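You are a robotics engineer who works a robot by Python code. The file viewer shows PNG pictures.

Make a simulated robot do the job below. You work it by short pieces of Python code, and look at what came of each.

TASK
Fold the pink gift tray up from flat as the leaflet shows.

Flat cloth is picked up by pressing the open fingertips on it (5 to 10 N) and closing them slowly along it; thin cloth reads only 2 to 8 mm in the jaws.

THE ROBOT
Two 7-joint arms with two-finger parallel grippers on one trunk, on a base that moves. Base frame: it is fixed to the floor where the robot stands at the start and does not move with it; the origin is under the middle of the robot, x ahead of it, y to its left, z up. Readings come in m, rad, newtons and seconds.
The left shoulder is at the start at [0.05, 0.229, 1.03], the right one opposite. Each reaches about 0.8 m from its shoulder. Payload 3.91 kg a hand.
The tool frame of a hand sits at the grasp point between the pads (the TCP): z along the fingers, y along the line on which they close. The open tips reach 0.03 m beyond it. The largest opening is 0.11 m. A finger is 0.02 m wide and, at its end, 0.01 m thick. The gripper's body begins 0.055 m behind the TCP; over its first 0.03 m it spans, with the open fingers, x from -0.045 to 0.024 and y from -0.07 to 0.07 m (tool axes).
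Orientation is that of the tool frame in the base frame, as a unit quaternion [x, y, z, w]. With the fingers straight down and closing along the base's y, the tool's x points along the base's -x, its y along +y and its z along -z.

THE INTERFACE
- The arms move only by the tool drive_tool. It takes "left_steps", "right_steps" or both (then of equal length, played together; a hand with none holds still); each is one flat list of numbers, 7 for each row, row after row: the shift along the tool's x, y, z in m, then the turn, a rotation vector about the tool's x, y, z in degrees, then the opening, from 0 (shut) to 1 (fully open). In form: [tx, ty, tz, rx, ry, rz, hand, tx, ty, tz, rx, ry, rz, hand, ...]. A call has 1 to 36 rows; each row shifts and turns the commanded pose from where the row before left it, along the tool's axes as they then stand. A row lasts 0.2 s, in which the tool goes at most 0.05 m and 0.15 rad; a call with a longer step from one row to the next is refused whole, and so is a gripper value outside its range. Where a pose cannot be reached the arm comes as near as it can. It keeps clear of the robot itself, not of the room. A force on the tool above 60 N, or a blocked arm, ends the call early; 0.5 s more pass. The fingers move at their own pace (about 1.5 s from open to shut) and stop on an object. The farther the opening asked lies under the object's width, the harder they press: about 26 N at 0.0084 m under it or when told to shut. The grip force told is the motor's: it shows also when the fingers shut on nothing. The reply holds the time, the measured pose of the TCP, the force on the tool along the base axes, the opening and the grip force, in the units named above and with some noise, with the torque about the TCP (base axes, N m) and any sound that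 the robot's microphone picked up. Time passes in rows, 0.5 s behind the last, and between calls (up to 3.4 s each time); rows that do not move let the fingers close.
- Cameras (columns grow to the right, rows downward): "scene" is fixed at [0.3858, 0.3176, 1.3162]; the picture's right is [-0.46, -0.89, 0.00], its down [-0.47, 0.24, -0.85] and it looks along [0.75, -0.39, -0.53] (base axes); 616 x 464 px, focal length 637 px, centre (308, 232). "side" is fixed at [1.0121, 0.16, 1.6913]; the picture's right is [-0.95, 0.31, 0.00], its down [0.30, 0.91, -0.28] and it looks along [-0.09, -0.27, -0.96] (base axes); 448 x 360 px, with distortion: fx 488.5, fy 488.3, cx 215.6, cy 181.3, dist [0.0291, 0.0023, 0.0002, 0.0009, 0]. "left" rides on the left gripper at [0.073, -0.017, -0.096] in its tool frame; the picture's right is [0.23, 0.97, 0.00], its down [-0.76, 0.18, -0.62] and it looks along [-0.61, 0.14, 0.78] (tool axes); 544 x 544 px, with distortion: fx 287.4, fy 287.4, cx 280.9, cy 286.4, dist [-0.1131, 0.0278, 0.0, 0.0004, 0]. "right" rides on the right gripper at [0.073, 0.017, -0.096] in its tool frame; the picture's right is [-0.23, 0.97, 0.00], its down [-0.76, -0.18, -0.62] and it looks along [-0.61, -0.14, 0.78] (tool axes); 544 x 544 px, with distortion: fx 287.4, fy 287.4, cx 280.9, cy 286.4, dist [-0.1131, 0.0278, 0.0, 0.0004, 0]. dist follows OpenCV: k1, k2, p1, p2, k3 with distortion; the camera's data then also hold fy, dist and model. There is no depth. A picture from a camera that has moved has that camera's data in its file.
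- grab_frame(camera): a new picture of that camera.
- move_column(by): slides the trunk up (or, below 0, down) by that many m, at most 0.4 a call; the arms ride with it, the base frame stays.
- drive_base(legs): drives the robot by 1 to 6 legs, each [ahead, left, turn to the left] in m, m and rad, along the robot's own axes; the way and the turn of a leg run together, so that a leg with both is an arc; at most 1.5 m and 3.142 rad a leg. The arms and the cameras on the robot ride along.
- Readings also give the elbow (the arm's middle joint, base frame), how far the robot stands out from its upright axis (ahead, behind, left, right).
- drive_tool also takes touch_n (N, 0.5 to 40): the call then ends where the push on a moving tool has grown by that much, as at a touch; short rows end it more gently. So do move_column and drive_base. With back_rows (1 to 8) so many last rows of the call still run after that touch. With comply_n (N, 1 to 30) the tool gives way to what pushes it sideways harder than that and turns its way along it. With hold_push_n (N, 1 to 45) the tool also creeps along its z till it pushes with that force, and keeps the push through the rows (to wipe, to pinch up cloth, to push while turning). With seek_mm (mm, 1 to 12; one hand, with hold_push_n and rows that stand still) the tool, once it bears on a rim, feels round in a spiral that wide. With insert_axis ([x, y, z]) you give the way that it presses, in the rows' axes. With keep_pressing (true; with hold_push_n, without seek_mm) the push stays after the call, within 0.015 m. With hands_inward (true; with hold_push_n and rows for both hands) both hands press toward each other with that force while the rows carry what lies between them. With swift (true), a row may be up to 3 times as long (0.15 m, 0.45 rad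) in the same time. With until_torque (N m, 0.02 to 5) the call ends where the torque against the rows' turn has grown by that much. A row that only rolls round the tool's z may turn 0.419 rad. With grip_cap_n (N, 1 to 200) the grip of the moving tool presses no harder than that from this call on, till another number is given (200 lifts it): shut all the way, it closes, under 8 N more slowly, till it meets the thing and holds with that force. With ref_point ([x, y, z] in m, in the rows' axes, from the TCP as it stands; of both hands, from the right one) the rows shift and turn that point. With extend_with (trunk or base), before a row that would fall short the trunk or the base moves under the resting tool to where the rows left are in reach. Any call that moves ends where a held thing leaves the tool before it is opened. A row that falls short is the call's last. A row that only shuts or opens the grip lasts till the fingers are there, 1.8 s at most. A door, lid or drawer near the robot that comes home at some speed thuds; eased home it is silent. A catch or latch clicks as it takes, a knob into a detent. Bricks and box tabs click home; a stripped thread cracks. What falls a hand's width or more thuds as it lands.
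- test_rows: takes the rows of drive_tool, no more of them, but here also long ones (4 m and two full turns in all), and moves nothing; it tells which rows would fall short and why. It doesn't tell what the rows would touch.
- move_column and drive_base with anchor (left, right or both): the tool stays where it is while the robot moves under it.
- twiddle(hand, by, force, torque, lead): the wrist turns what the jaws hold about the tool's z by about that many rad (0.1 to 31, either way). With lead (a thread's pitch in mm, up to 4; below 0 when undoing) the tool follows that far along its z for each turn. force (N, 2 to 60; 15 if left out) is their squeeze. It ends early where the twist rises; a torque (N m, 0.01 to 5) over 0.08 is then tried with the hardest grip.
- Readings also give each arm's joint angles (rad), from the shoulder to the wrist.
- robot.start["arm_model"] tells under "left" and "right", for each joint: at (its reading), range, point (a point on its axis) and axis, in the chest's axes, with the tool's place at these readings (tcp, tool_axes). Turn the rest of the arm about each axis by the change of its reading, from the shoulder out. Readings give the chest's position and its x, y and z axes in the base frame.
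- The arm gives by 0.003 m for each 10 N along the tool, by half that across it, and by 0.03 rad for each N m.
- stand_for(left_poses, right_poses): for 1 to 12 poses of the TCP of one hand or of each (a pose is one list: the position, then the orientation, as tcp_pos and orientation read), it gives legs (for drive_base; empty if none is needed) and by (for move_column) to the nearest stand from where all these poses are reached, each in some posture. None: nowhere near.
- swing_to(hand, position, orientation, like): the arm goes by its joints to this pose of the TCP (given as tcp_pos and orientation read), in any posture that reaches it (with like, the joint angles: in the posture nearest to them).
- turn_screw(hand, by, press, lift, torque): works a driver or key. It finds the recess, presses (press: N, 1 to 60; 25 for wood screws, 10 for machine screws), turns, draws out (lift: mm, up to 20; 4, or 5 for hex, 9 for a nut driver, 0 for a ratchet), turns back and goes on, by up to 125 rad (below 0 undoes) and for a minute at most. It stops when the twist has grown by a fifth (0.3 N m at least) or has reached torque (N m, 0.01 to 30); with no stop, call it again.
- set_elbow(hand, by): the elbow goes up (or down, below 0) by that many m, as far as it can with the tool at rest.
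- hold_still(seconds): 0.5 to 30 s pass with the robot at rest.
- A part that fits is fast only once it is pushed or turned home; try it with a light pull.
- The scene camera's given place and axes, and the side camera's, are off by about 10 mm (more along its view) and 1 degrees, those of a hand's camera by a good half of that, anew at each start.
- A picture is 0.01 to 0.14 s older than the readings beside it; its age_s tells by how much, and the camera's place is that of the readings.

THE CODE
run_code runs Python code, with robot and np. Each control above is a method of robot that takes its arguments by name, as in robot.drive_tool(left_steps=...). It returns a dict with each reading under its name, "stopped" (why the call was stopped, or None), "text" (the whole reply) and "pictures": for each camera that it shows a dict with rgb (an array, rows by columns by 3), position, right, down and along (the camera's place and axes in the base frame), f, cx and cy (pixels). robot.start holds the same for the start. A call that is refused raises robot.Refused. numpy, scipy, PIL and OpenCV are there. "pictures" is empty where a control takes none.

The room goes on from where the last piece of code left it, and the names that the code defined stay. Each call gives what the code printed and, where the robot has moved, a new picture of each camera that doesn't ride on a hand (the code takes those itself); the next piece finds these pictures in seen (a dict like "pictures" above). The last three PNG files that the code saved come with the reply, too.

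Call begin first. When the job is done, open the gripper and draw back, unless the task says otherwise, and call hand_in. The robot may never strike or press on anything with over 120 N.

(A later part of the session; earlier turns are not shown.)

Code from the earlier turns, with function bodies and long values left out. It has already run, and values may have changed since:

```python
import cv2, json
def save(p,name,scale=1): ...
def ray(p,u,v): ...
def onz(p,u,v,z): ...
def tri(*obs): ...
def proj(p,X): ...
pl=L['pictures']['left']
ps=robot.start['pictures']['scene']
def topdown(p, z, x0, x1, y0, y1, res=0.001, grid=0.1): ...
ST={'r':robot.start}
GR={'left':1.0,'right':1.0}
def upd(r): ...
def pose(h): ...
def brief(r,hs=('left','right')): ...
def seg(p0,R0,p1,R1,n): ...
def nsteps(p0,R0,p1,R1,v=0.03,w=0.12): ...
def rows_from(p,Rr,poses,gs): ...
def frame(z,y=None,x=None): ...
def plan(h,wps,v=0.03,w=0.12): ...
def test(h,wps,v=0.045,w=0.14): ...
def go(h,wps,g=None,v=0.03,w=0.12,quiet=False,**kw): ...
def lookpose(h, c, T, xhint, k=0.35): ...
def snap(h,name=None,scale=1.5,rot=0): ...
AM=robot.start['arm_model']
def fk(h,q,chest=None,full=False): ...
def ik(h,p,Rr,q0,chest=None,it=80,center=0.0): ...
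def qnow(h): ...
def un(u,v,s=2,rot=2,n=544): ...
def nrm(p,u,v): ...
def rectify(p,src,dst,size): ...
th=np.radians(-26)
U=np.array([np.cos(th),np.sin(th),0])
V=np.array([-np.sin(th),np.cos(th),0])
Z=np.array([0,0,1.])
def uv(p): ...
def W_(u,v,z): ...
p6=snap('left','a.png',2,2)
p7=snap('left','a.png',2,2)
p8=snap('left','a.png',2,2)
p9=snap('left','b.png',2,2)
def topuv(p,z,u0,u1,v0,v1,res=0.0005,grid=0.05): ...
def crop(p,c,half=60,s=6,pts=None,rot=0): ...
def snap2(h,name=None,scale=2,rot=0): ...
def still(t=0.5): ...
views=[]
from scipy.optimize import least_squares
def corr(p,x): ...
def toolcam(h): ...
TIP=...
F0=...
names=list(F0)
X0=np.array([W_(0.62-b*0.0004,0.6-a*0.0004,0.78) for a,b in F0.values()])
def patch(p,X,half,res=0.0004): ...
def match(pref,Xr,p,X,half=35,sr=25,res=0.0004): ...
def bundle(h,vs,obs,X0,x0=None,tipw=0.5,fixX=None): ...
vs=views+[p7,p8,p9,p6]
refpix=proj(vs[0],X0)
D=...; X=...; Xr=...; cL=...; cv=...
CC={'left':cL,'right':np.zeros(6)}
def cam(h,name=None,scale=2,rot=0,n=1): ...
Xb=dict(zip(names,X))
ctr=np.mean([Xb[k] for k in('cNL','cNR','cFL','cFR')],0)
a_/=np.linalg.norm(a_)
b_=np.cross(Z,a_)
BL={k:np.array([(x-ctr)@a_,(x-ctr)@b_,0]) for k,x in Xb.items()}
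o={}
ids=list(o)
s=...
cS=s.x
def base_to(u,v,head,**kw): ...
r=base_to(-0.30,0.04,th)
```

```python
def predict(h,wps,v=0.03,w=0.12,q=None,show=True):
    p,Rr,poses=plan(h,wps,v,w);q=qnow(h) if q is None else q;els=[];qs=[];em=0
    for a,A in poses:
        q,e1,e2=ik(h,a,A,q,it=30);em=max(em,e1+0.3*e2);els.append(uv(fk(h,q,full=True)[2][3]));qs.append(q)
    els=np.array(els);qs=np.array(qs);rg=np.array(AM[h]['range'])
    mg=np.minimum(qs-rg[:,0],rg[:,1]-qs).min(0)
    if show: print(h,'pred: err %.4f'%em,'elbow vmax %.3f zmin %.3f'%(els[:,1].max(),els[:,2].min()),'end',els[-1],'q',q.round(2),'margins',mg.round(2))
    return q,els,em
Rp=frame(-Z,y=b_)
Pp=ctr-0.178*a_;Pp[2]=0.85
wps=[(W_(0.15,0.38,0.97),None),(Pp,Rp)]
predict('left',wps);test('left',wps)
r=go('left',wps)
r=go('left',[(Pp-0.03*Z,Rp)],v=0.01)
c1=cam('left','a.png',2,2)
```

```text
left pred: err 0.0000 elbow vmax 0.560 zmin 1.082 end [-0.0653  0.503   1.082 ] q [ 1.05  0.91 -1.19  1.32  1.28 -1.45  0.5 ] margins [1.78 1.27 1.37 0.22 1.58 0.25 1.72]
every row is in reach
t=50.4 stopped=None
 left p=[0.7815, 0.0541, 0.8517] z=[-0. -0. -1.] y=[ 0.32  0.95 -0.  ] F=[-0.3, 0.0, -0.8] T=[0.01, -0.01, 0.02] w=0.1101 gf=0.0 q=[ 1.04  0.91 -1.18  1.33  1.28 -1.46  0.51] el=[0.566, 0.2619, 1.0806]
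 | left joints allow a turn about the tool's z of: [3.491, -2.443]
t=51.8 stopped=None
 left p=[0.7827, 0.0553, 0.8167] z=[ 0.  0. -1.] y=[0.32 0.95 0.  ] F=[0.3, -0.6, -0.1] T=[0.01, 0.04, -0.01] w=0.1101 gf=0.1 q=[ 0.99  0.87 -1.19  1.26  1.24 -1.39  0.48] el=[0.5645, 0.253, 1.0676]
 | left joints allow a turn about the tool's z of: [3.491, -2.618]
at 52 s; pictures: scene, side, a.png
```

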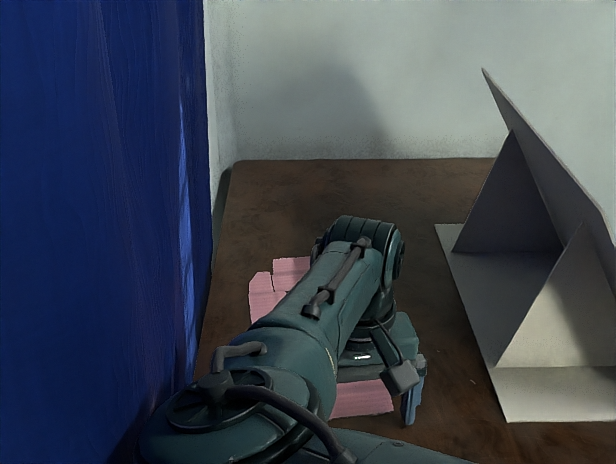

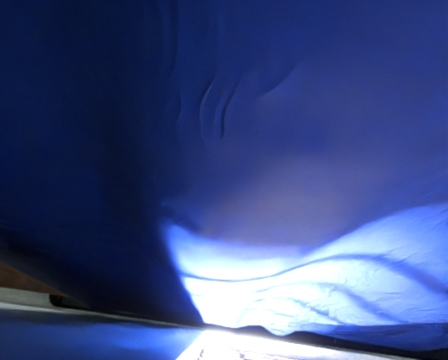

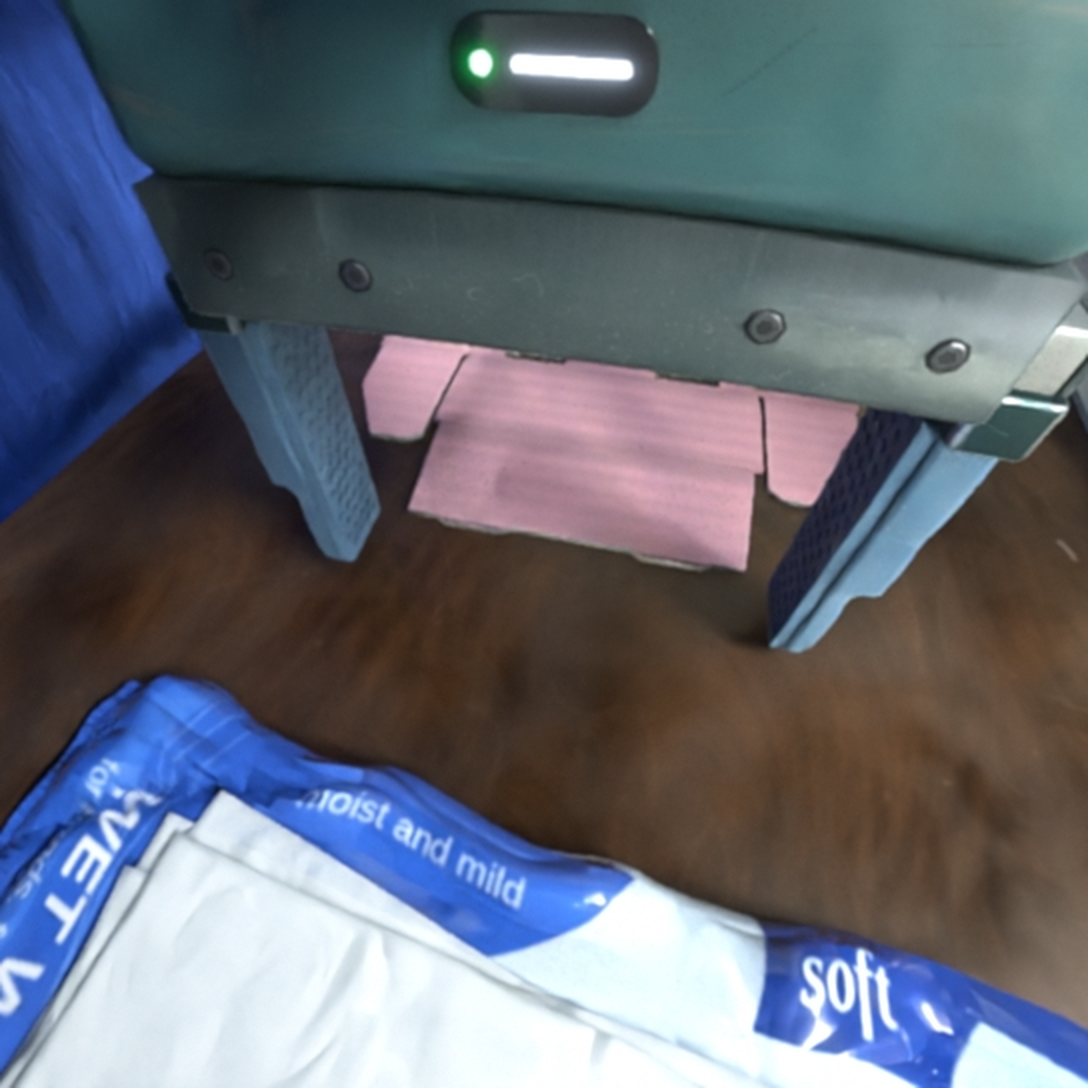

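```python
A=[]
for i in range(6):
    r=still(0.5);A.append(r['left_tcp_pos']+r['left_contact_force']+list(fk('left',qnow('left'))[0]))
print(np.array(A));print(np.mean(A,0),Pp-0.03*Z)
r=upd(robot.drive_tool(left_steps=[0,0,0.001,0,0,0,1]*16,touch_n=3));brief(r,('left',))
A=[]
for i in range(4):
    r=still(0.5);A.append(r['left_tcp_pos']+r['left_contact_force']+r['left_ft_torque'])
print(np.array(A))
```

```text
[[ 0.7826  0.0553  0.8167  0.8     0.5     0.9     0.7825  0.0561  0.8171]
 [ 0.7826  0.0554  0.8167  0.5    -0.6     0.3     0.7825  0.0561  0.8171]
 [ 0.7826  0.0553  0.8167  0.1     0.     -0.2     0.7825  0.0561  0.8171]
 [ 0.7826  0.0553  0.8167  0.     -0.2     0.5     0.7825  0.0561  0.8171]
 [ 0.7826  0.0553  0.8167  0.2    -0.4    -0.1     0.7825  0.0561  0.8171]
 [ 0.7826  0.0553  0.8167  0.4     0.2     0.5     0.7825  0.0561  0.8171]]
[ 0.7826  0.0553  0.8167  0.3333 -0.0833  0.3167  0.7825  0.0561  0.8171] [0.7821 0.0551 0.82  ]
t=57.8 stopped=stopped in row 10 (left hand): the force on the tool changed by as much as was asked; the commanded pose now lies on the row's line, as far along as the tool got
 left p=[0.7829, 0.0543, 0.8103] z=[ 0.  0. -1.] y=[0.32 0.95 0.  ] F=[-0.7, 1.1, 0.3] T=[-0.01, 0.01, -0.04] w=0.1101 gf=0.0 q=[ 0.98  0.86 -1.19  1.25  1.24 -1.37  0.48] el=[0.5666, 0.2535, 1.0644]
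 | left joints allow a turn about the tool's z of: [3.491, -2.618] stopped in row 10 (left hand): the force on the tool changed by as much as was asked; the commanded pose now lies on the row's line, as far along as the tool got
[[ 0.782   0.0555  0.81   -0.5     0.1     0.2     0.      0.     -0.03  ]
 [ 0.782   0.0556  0.81    0.     -1.3     0.     -0.03    0.01    0.    ]
 [ 0.7819  0.0557  0.81   -0.3    -0.7     0.4    -0.01   -0.01    0.    ]
 [ 0.7819  0.0557  0.81    0.4    -0.2     0.8    -0.03    0.03    0.02  ]]
at 60 s; pictures: scene, side
```

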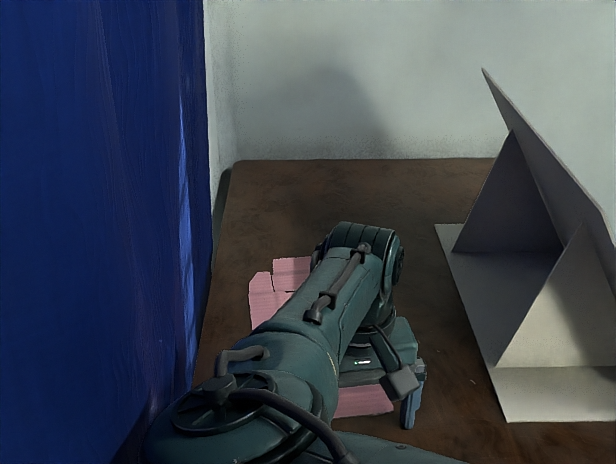

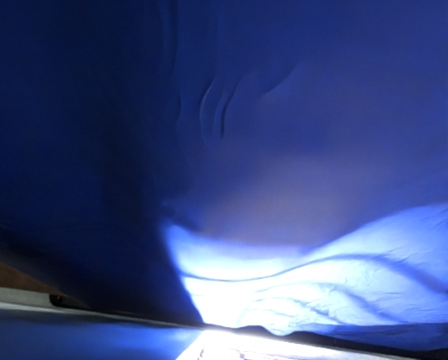

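```python
def step(h,d,n=1,hold=3,**kw):
    p,Rr=pose(h);dl=Rr.inv().apply(np.array(d,float))/n
    rows=(list(dl)+[0,0,0,GR[h]])*n+[0,0,0,0,0,0,GR[h]]*hold
    r=upd(robot.drive_tool(**{h+'_steps':[float(x) for x in rows]},**kw));return r
for i in range(6):
    r=step('left',-0.0005*Z);print(r['left_tcp_pos'],r['left_contact_force'],r['left_ft_torque'])
    if r['left_contact_force'][2]>5:break
print(r['text'])
c1=cam('left','a.png',2,2)
```

```text
[0.782, 0.0557, 0.8098] [-0.1, 0.0, 2.2] [-0.09, 0.05, -0.03]
[0.7816, 0.0559, 0.8098] [1.7, -0.6, 1.2] [0.0, 0.04, 0.06]
[0.7827, 0.0563, 0.8109] [0.8, -1.1, 2.7] [-0.14, 0.02, 0.11]
[0.7827, 0.0563, 0.8109] [-1.0, -1.3, 5.3] [-0.1, 0.08, 0.13]
t: 63.4
left_tcp_pos: [0.7827, 0.0563, 0.8109]
left_orientation: [0.161, 0.987, 0.0, 0.001]
left_contact_force: [-1.0, -1.3, 5.3]
left_mean force: [-0.02, -1.54, 4.67]
left_ft_torque: [-0.1, 0.08, 0.13]
left_grip_width: 0.1101
left_grasp_force: 0.1
left_joint angles: [0.976, 0.867, -1.189, 1.246, 1.243, -1.37, 0.475]
left_elbow: [0.5634, 0.251, 1.0626]
right_tcp_pos: [0.2222, -0.5621, 1.1277]
right_orientation: [0.864, 0.327, 0.351, -0.156]
right_contact_force: [-0.9, 0.1, 0.4]
right_mean force: [0.33, 0.07, 0.36]
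right_ft_torque: [-0.01, -0.04, 0.03]
right_grip_width: 0.11
right_grasp_force: 0.1
right_joint angles: [1.574, 1.951, -1.302, 1.899, -0.737, 1.552, -1.127]
right_elbow: [-0.1184, -0.5004, 1.1865]
left joints allow a turn about the tool's z of: [3.491, -2.618]
trunk travel left (down, up): [-0.399, 0.104]
robot x, y, heading: [0.1548, -0.0492, -0.461]
stands out: [0.561, 0.295, 0.52, 0.606]
chest position: [0.1543, -0.0516, 1.1793]
chest axes: [[0.8967, -0.4425, 0.0004], [0.4425, 0.8967, 0.0004], [-0.0005, -0.0002, 1.0]]
at 63 s; pictures: scene, side, a.png
```

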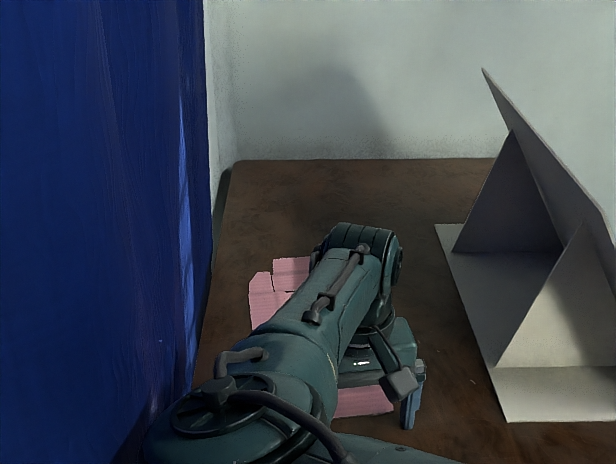

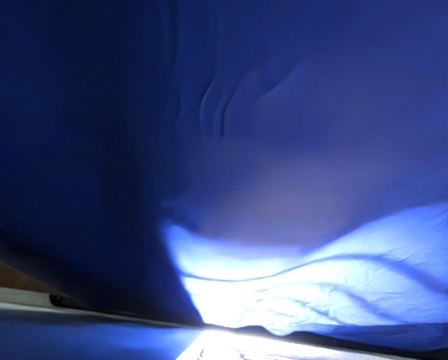

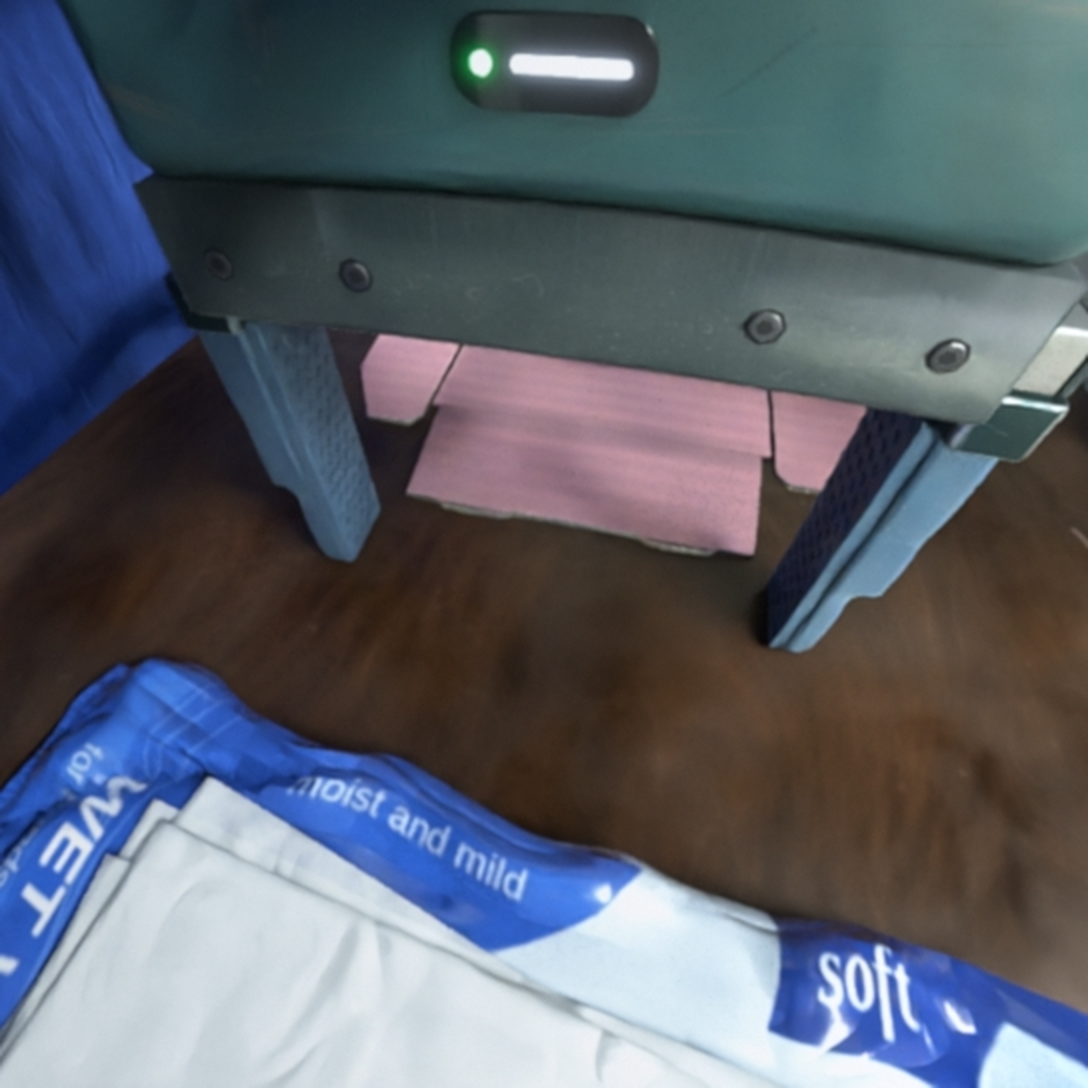

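```python
def intool(h,u,v,zt=0.03):
    tc=corr(toolcam(h),CC[h]);return onz(tc,u,v,zt)
print(intool('left',*un(406,493),0.0285),intool('left',*un(753,553),0.0285),intool('left',*un(440,405),0.0285),intool('left',*un(762,457),0.0285))
print([intool('left',*b) for a,b in TIP['left']])
r=step('left',0.0025*Z);print(r['left_tcp_pos'],r['left_mean force'])
r=step('left',0.028*a_,n=8);print(r['left_tcp_pos'],r['left_mean force'])
c1=cam('left','a.png',2,2)
```

```text
[-0.0149  0.0489  0.0285] [-0.0162 -0.0515  0.0285] [-0.0549  0.052   0.0285] [-0.0549 -0.0548  0.0285]
[array([ 0.0103, -0.0558,  0.03  ]), array([-0.0077, -0.0558,  0.03  ]), array([0.0098, 0.0558, 0.03  ]), array([-0.0092,  0.056 ,  0.03  ])]
[0.7831, 0.0567, 0.8111] [-0.42, -0.83, 1.02]
[0.8078, 0.0487, 0.8106] [0.16, -0.21, 0.19]
at 67 s; pictures: scene, side, a.png
```

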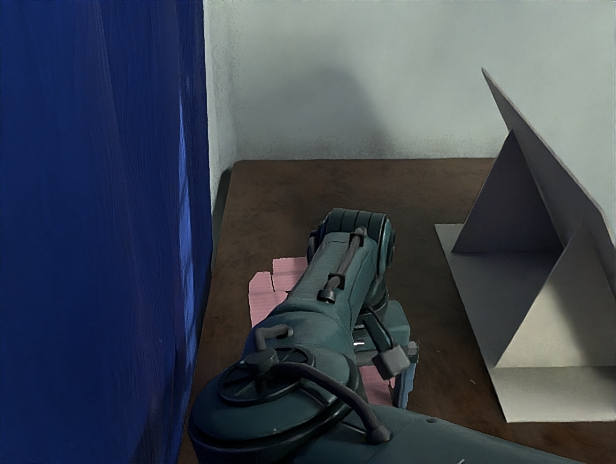

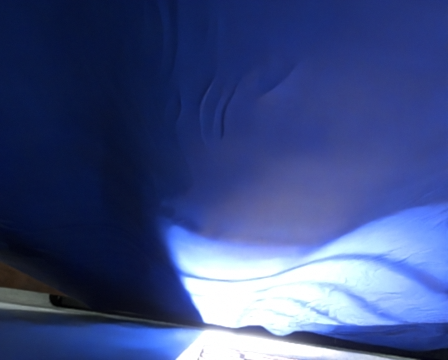

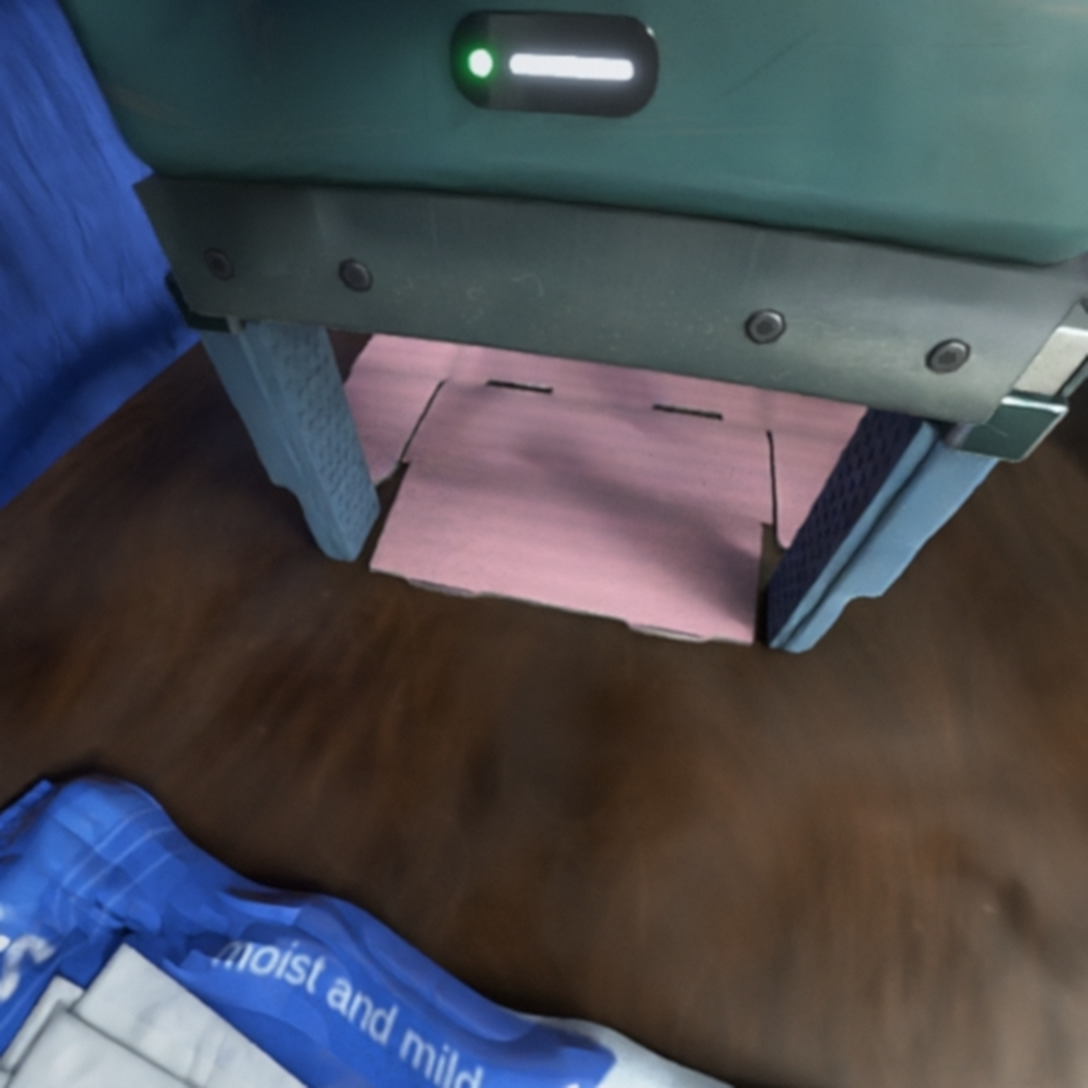

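```python
r=step('left',-0.0014*Z);print(r['left_tcp_pos'],r['left_mean force'],r['left_ft_torque'])
def grip(h,g,n=6,**kw):
    GR[h]=g
    r=upd(robot.drive_tool(**{h+'_steps':[0,0,0,0,0,0,g]*n},**kw));print('grip',r[h+'_grip_width'],r[h+'_grasp_force'],r.get(h+'_mean force'),r['stopped']);return r
r=grip('left',0.8,n=8,grip_cap_n=10)
c1=cam('left','a.png',2,2)
if r['left_grip_width']>0.098:
    r=step('left',0.015*Z,n=6);brief(r,('left',))
    c1=cam('left','b.png',2,2)
```

```text
[0.8078, 0.0488, 0.8103] [-0.57, 0.43, 3.14] [-0.1, 0.09, -0.04]
grip 0.1027 9.2 [0.11, 0.47, 2.56] None
t=71.8 stopped=None
 left p=[0.8088, 0.049, 0.823] z=[ 0. -0. -1.] y=[0.32 0.95 0.  ] F=[0.7, 0.7, 0.3] T=[0.0, -0.02, -0.02] w=0.1027 gf=8.5 q=[ 1.03  0.79 -1.17  1.11  1.24 -1.4   0.4 ] el=[0.5758, 0.2267, 1.0676]
 | left joints allow a turn about the tool's z of: [3.316, -2.618]
at 72 s; pictures: scene, side, a.png, b.png
```

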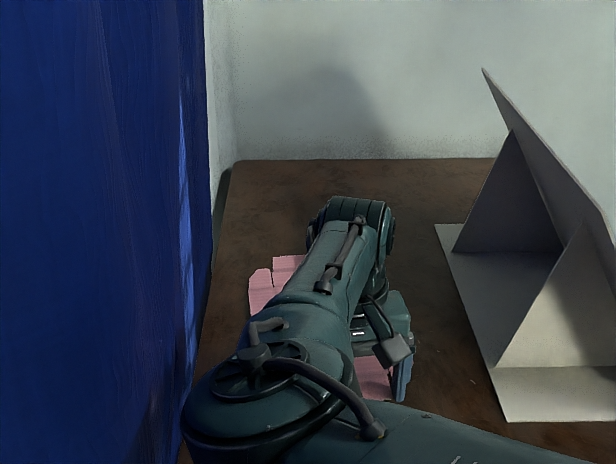

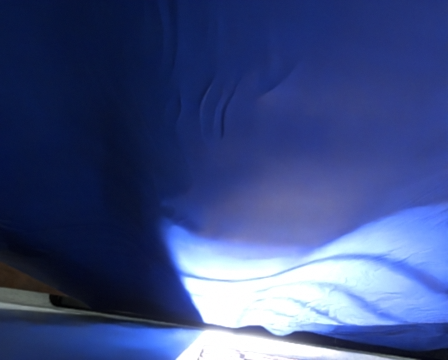

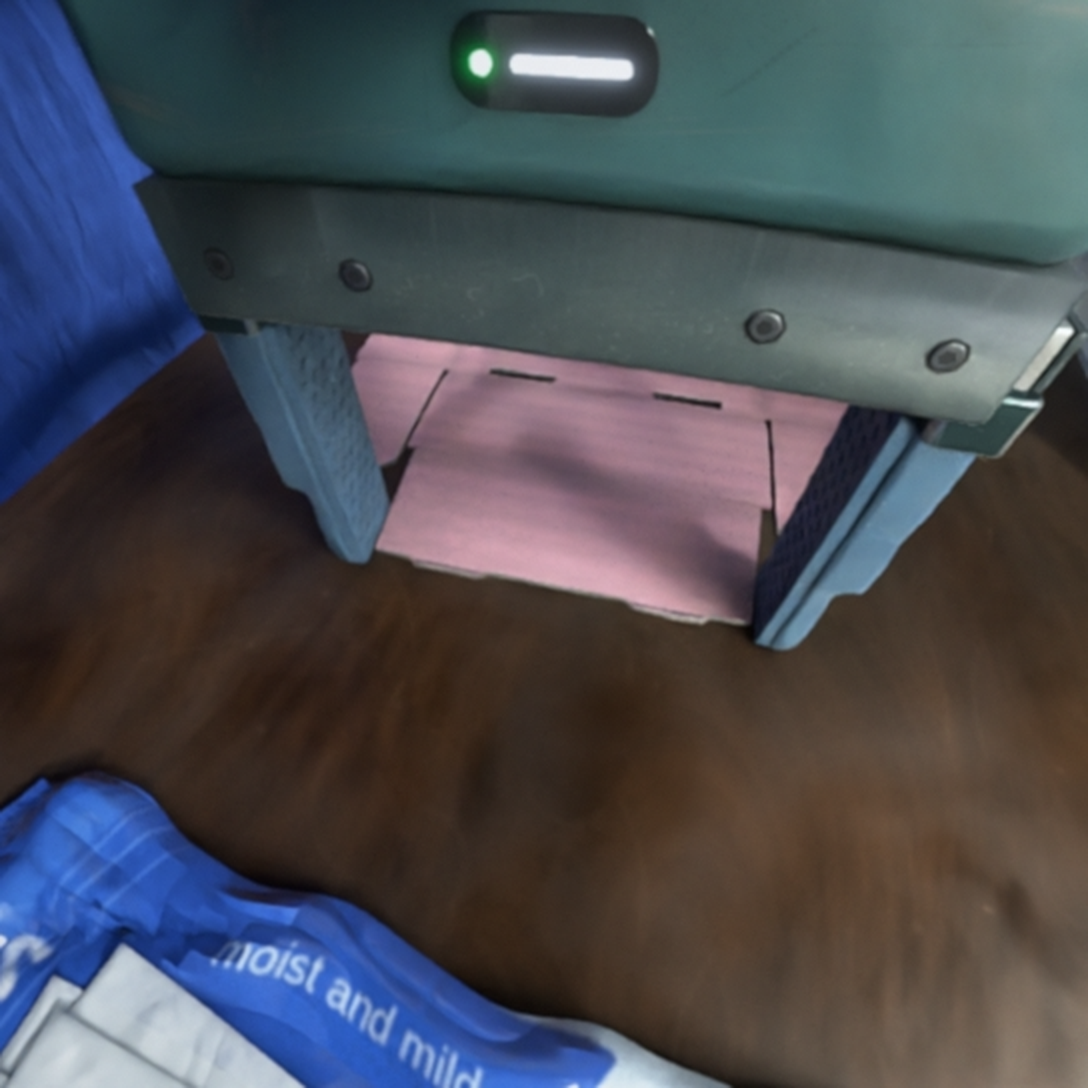

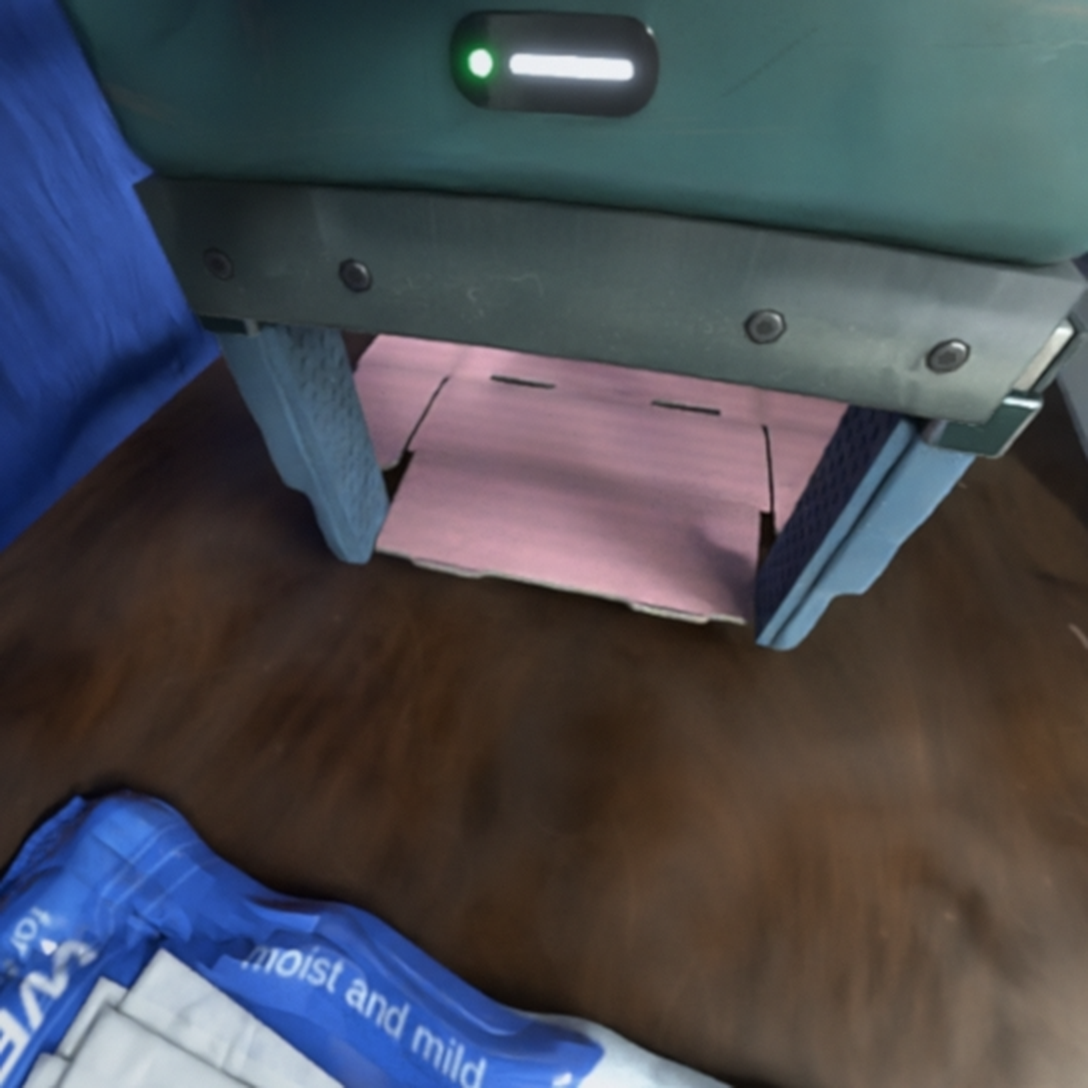

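```python
def safe_go(h,wps,vlim=0.53,**kw):
    q,els,em=predict(h,wps)
    if em>0.002 or els[:,1].max()>vlim: print('NOT MOVED');return None
    return go(h,wps,**kw)
pp,RR=lookpose('right',W_(-0.06,0.10,0.97),W_(0.35,0.43,0.83),Z,k=0.35)
print(uv(pp))
r=safe_go('right',[(pp,RR)])
r=step('left',0.05*Z,n=12);brief(r,('left',))
c2=cam('right','a.png',2,0);c1=cam('left','b.png',1.5,2)
```

```text
[0.0135 0.1714 0.9041]
right pred: err 0.0590 elbow vmax -0.204 zmin 0.963 end [-0.0276 -0.2037  0.9629] q [ 0.83  0.11 -2.04  1.86 -0.98 -1.44 -1.36] margins [1.33 0.51 0.31 0.   1.57 0.57 1.56]
NOT MOVED
t=74.9 stopped=None
 left p=[0.8091, 0.0462, 0.876] z=[ 0. -0. -1.] y=[0.32 0.95 0.  ] F=[0.3, 0.6, 0.3] T=[0.02, -0.01, -0.02] w=0.1027 gf=9.3 q=[ 1.1   0.84 -1.14  1.2   1.26 -1.52  0.44] el=[0.5773, 0.2376, 1.0834]
 | left joints allow a turn about the tool's z of: [3.491, -2.618]
at 75 s; pictures: scene, side, a.png, b.png
```

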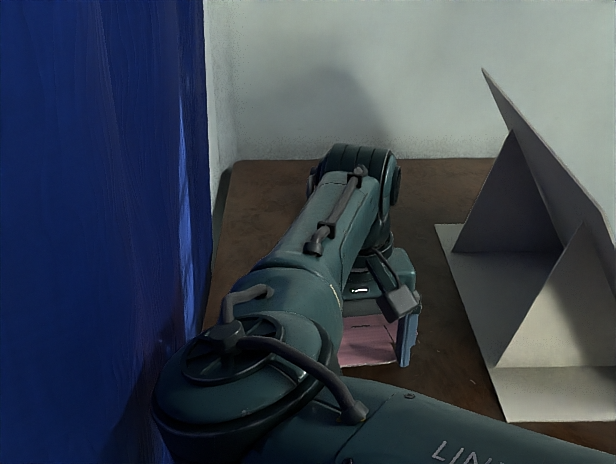

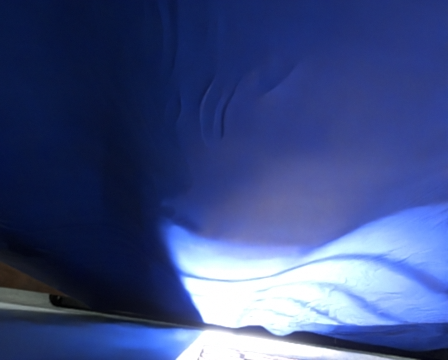

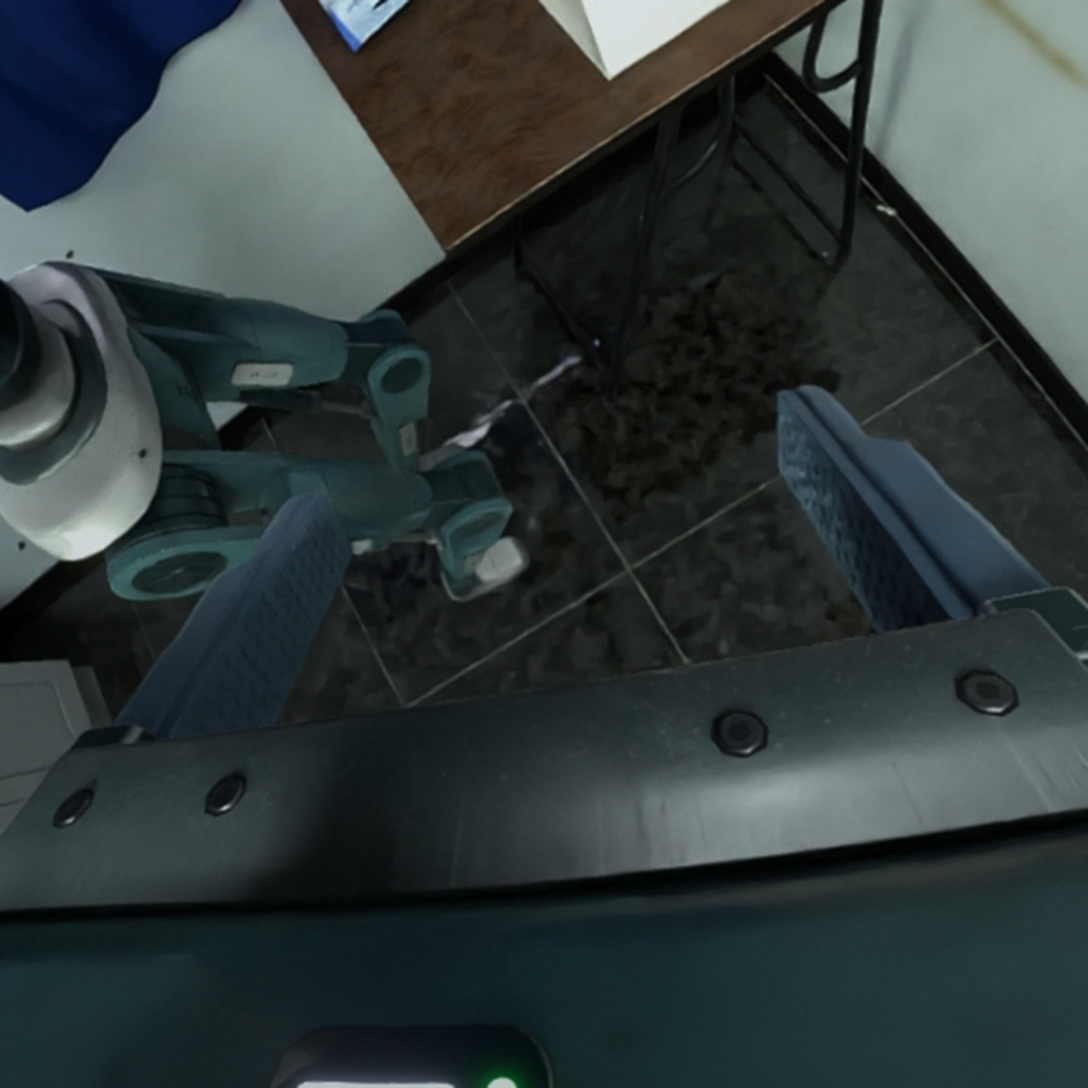

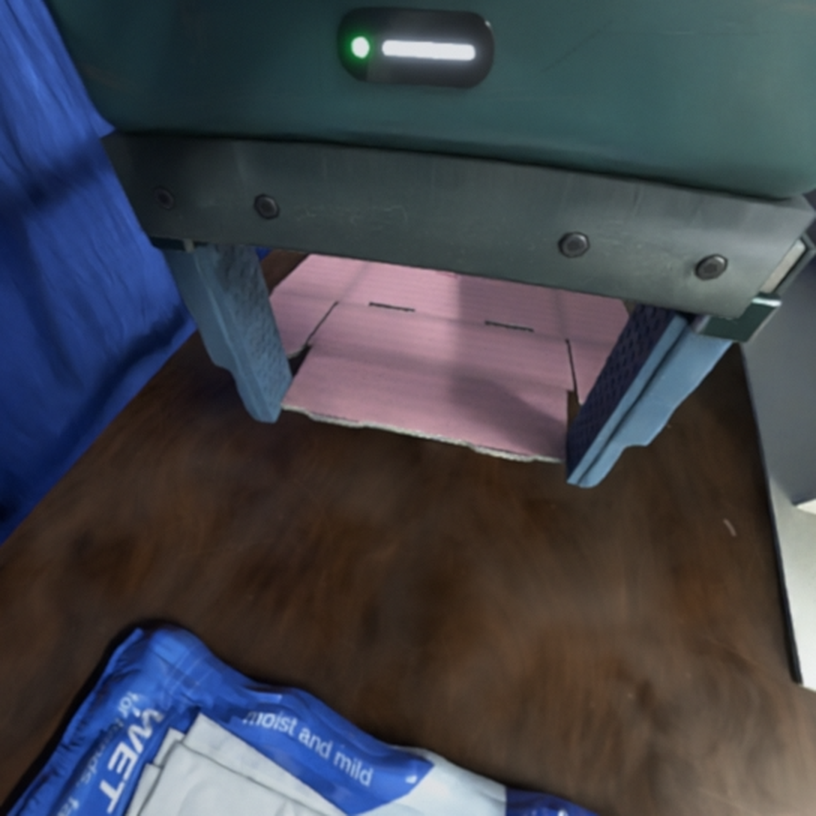

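```python
save(np.hstack([topuv(corr(p,cL),0.779,-0.06,0.30,-0.06,0.42,res=0.0006,grid=0.02) for p in (pl,p6)]),'a.png')
```

```text
at 75 s; pictures: a.png
```

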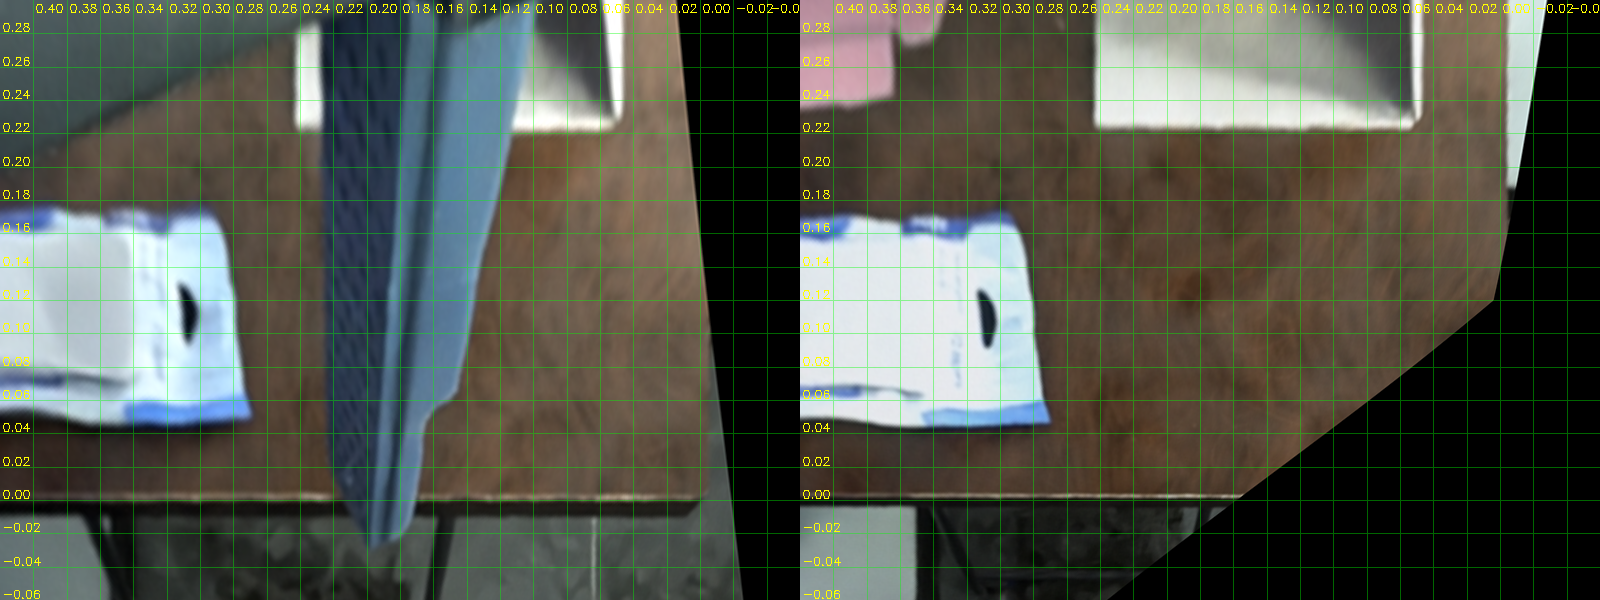

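```python
r=upd(robot.move_column(by=0.09));brief(r,('left',))
c1=cam('left','a.png',1.2,2)
P_,R_=pose('left')
wps=[(np.r_[P_[:2]+0.03*a_[:2],1.08],frame(-Z+0.2*a_,y=b_))]
r=safe_go('left',wps,v=0.008)
c1=cam('left','b.png',1.2,2)
```

```text
t=76.7 stopped=None
 left p=[0.8083, 0.0461, 0.9656] z=[ 0. -0. -1.] y=[0.32 0.95 0.  ] F=[0.5, -0.4, 0.8] T=[0.01, 0.01, 0.02] w=0.1027 gf=8.9 q=[ 1.12  0.84 -1.17  1.2   1.28 -1.51  0.44] el=[0.5798, 0.2409, 1.1787]
left pred: err 0.0000 elbow vmax 0.501 zmin 1.189 end [-0.0451  0.5014  1.2173] q [ 1.28  0.9  -1.11  1.32  1.24 -1.58  0.48] margins [1.68 1.27 1.41 1.2  1.59 0.43 2.52]
t=80.4 stopped=None
 left p=[0.8363, 0.0361, 1.0807] z=[ 0.19 -0.06 -0.98] y=[0.32 0.95 0.  ] F=[0.2, 0.0, 0.1] T=[0.03, 0.04, 0.03] w=0.1027 gf=9.2 q=[ 1.26  0.9  -1.08  1.32  1.23 -1.58  0.48] el=[0.5825, 0.2495, 1.2144]
 | left joints allow a turn about the tool's z of: [3.491, -2.618]
at 81 s; pictures: scene, side, a.png, b.png
```

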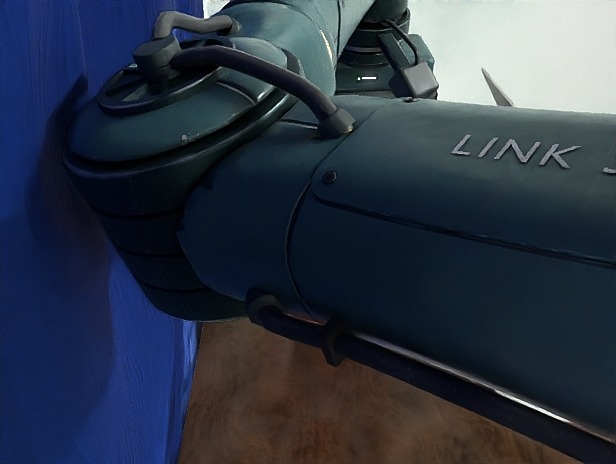

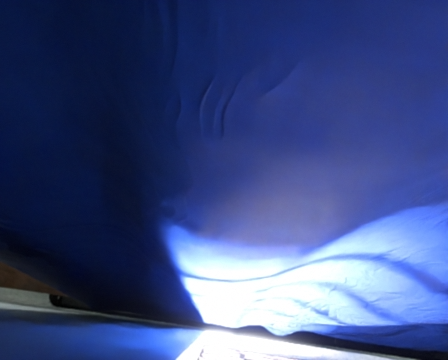

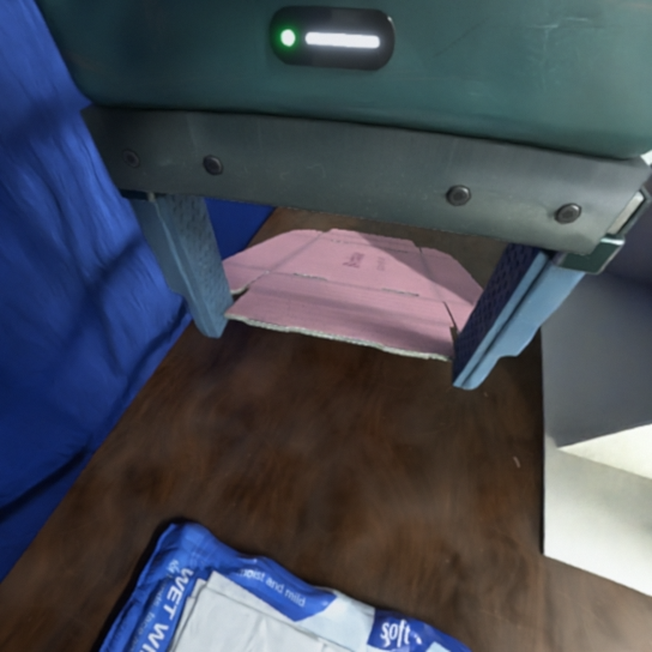

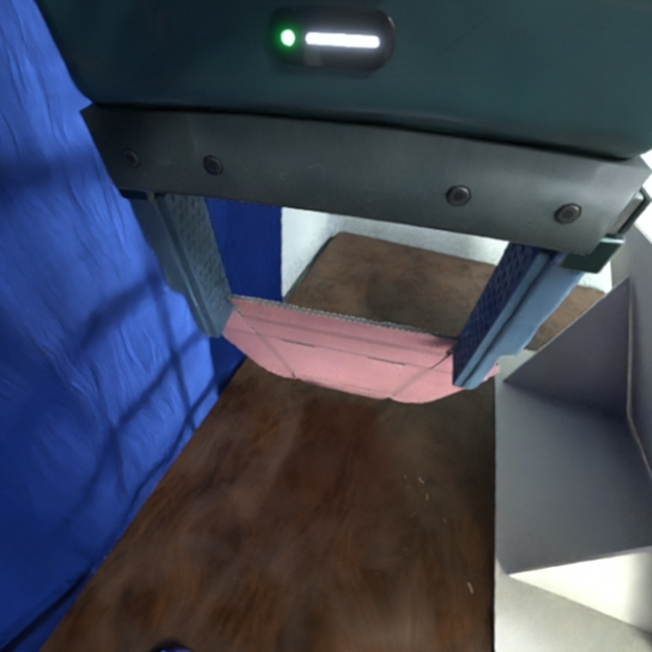

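```python
P_,R_=pose('left')
wps=[(W_(0.29,0.40,1.19),frame(-Z+0.3*a_,y=b_))]
r=safe_go('left',wps,v=0.008)
c1=cam('left','a.png',1.2,2)
pp,RR=lookpose('right',W_(-0.03,-0.15,1.05),W_(0.2,0.35,0.95),Z+0.3*U,k=0.35)
print(uv(pp))
r=safe_go('right',[(pp,RR)])
c2=cam('right','b.png',1.5,0)
```

```text
left pred: err 0.0000 elbow vmax 0.499 zmin 1.224 end [-0.0245  0.487   1.2547] q [ 1.47  0.83 -1.04  1.3   1.22 -1.73  0.5 ] margins [1.5  1.23 1.5  1.18 1.64 0.27 2.5 ]
t=85.3 stopped=None
 left p=[0.8411, 0.0121, 1.1906] z=[ 0.27 -0.09 -0.96] y=[0.32 0.95 0.  ] F=[0.5, 0.0, -0.3] T=[0.06, 0.03, 0.04] w=0.1031 gf=8.7 q=[ 1.46  0.83 -1.04  1.31  1.22 -1.73  0.51] el=[0.5963, 0.2264, 1.2575]
 | left joints allow a turn about the tool's z of: [3.491, -2.618]
[-0.0023 -0.0443  0.9962]
right pred: err 0.0000 elbow vmax -0.436 zmin 1.085 end [-0.2578 -0.4364  1.0846] q [-0.1   0.99 -0.92  2.14  0.59  0.44 -2.99] margins [1.05 0.52 0.   0.13 2.02 0.58 0.  ]
t=91.3 stopped=None
 right p=[0.3832, -0.2593, 0.9963] z=[0.86 0.49 0.12] y=[ 0.51 -0.82 -0.27] F=[-0.6, 0.5, 0.3] T=[0.01, -0.01, -0.01] w=0.1100 gf=0.1 q=[-0.13  0.97 -0.88  2.13  0.55  0.44 -2.96] el=[-0.0205, -0.4946, 1.0824]
 | right joints allow a turn about the tool's z of: [6.283, -1.571]
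at 91 s; pictures: scene, side, a.png, b.png
```

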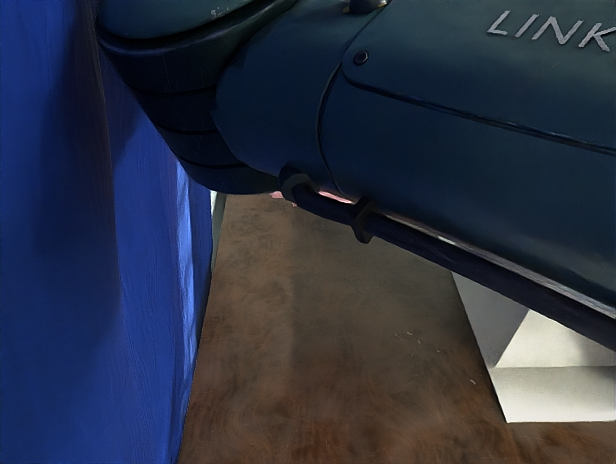

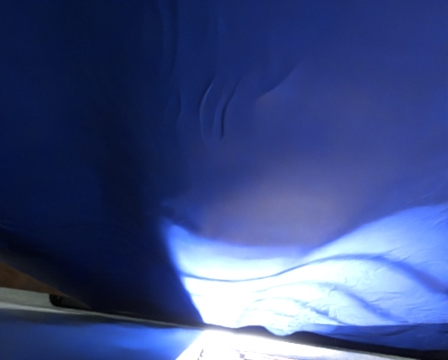

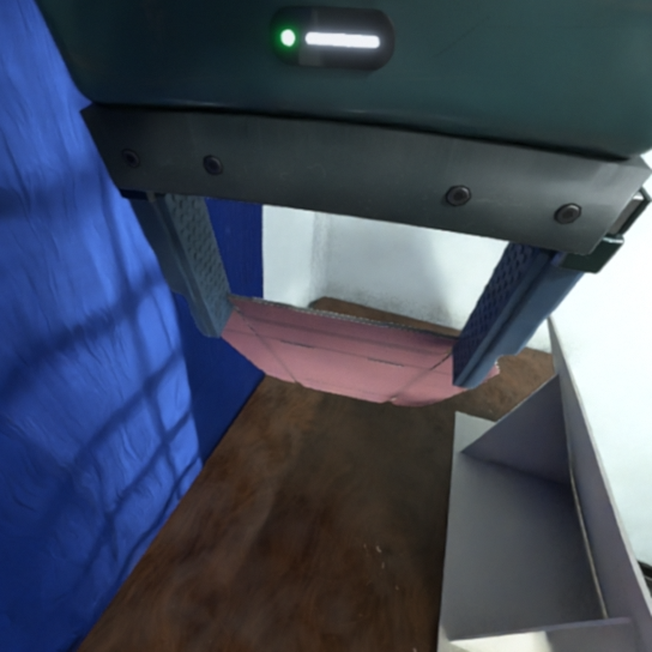

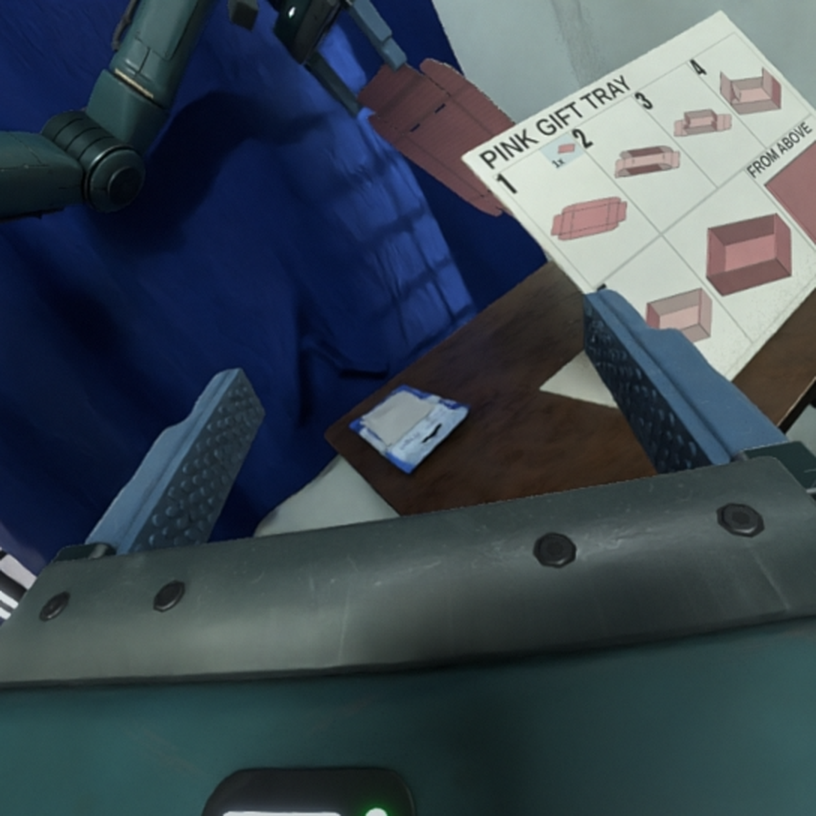

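```python
r=base_to(-0.48,-0.01,th);brief(r,('left',));print(uv(r['left_tcp_pos']),uv(r['left_elbow']))
wps=[(W_(-0.04,0.28,1.14),None)]
r=safe_go('left',wps,v=0.012)
c2=cam('right','b.png',1.5,0);c1=cam('left','a.png',1.2,2)
```

```text
base [-0.4772 -0.0117  0.    ] -0.449 None
t=93.3 stopped=None
 left p=[0.6563, 0.0466, 1.1903] z=[ 0.27 -0.09 -0.96] y=[ 0.31  0.95 -0.  ] F=[0.4, -0.4, -0.7] T=[0.04, 0.0, 0.01] w=0.1031 gf=8.2 q=[ 1.46  0.83 -1.04  1.31  1.22 -1.73  0.51] el=[0.4088, 0.2622, 1.256]
[0.109  0.3498 1.1903] [-0.208   0.4351  1.256 ]
left pred: err 0.0000 elbow vmax 0.490 zmin 1.232 end [-0.2815  0.4897  1.232 ] q [ 1.24  1.12 -1.    2.09  1.32 -1.73  1.  ] margins [1.55 1.3  1.54 0.42 1.54 0.26 2.  ]
t=96.8 stopped=None
 left p=[0.491, 0.0499, 1.1408] z=[ 0.27 -0.09 -0.96] y=[ 0.31  0.95 -0.  ] F=[-0.3, -0.1, -0.1] T=[0.0, 0.01, 0.0] w=0.1031 gf=8.7 q=[ 1.22  1.11 -0.98  2.09  1.32 -1.74  1.  ] el=[0.3659, 0.3448, 1.2323]
 | left joints allow a turn about the tool's z of: [4.014, -2.094]
at 97 s; pictures: scene, side, b.png, a.png
```

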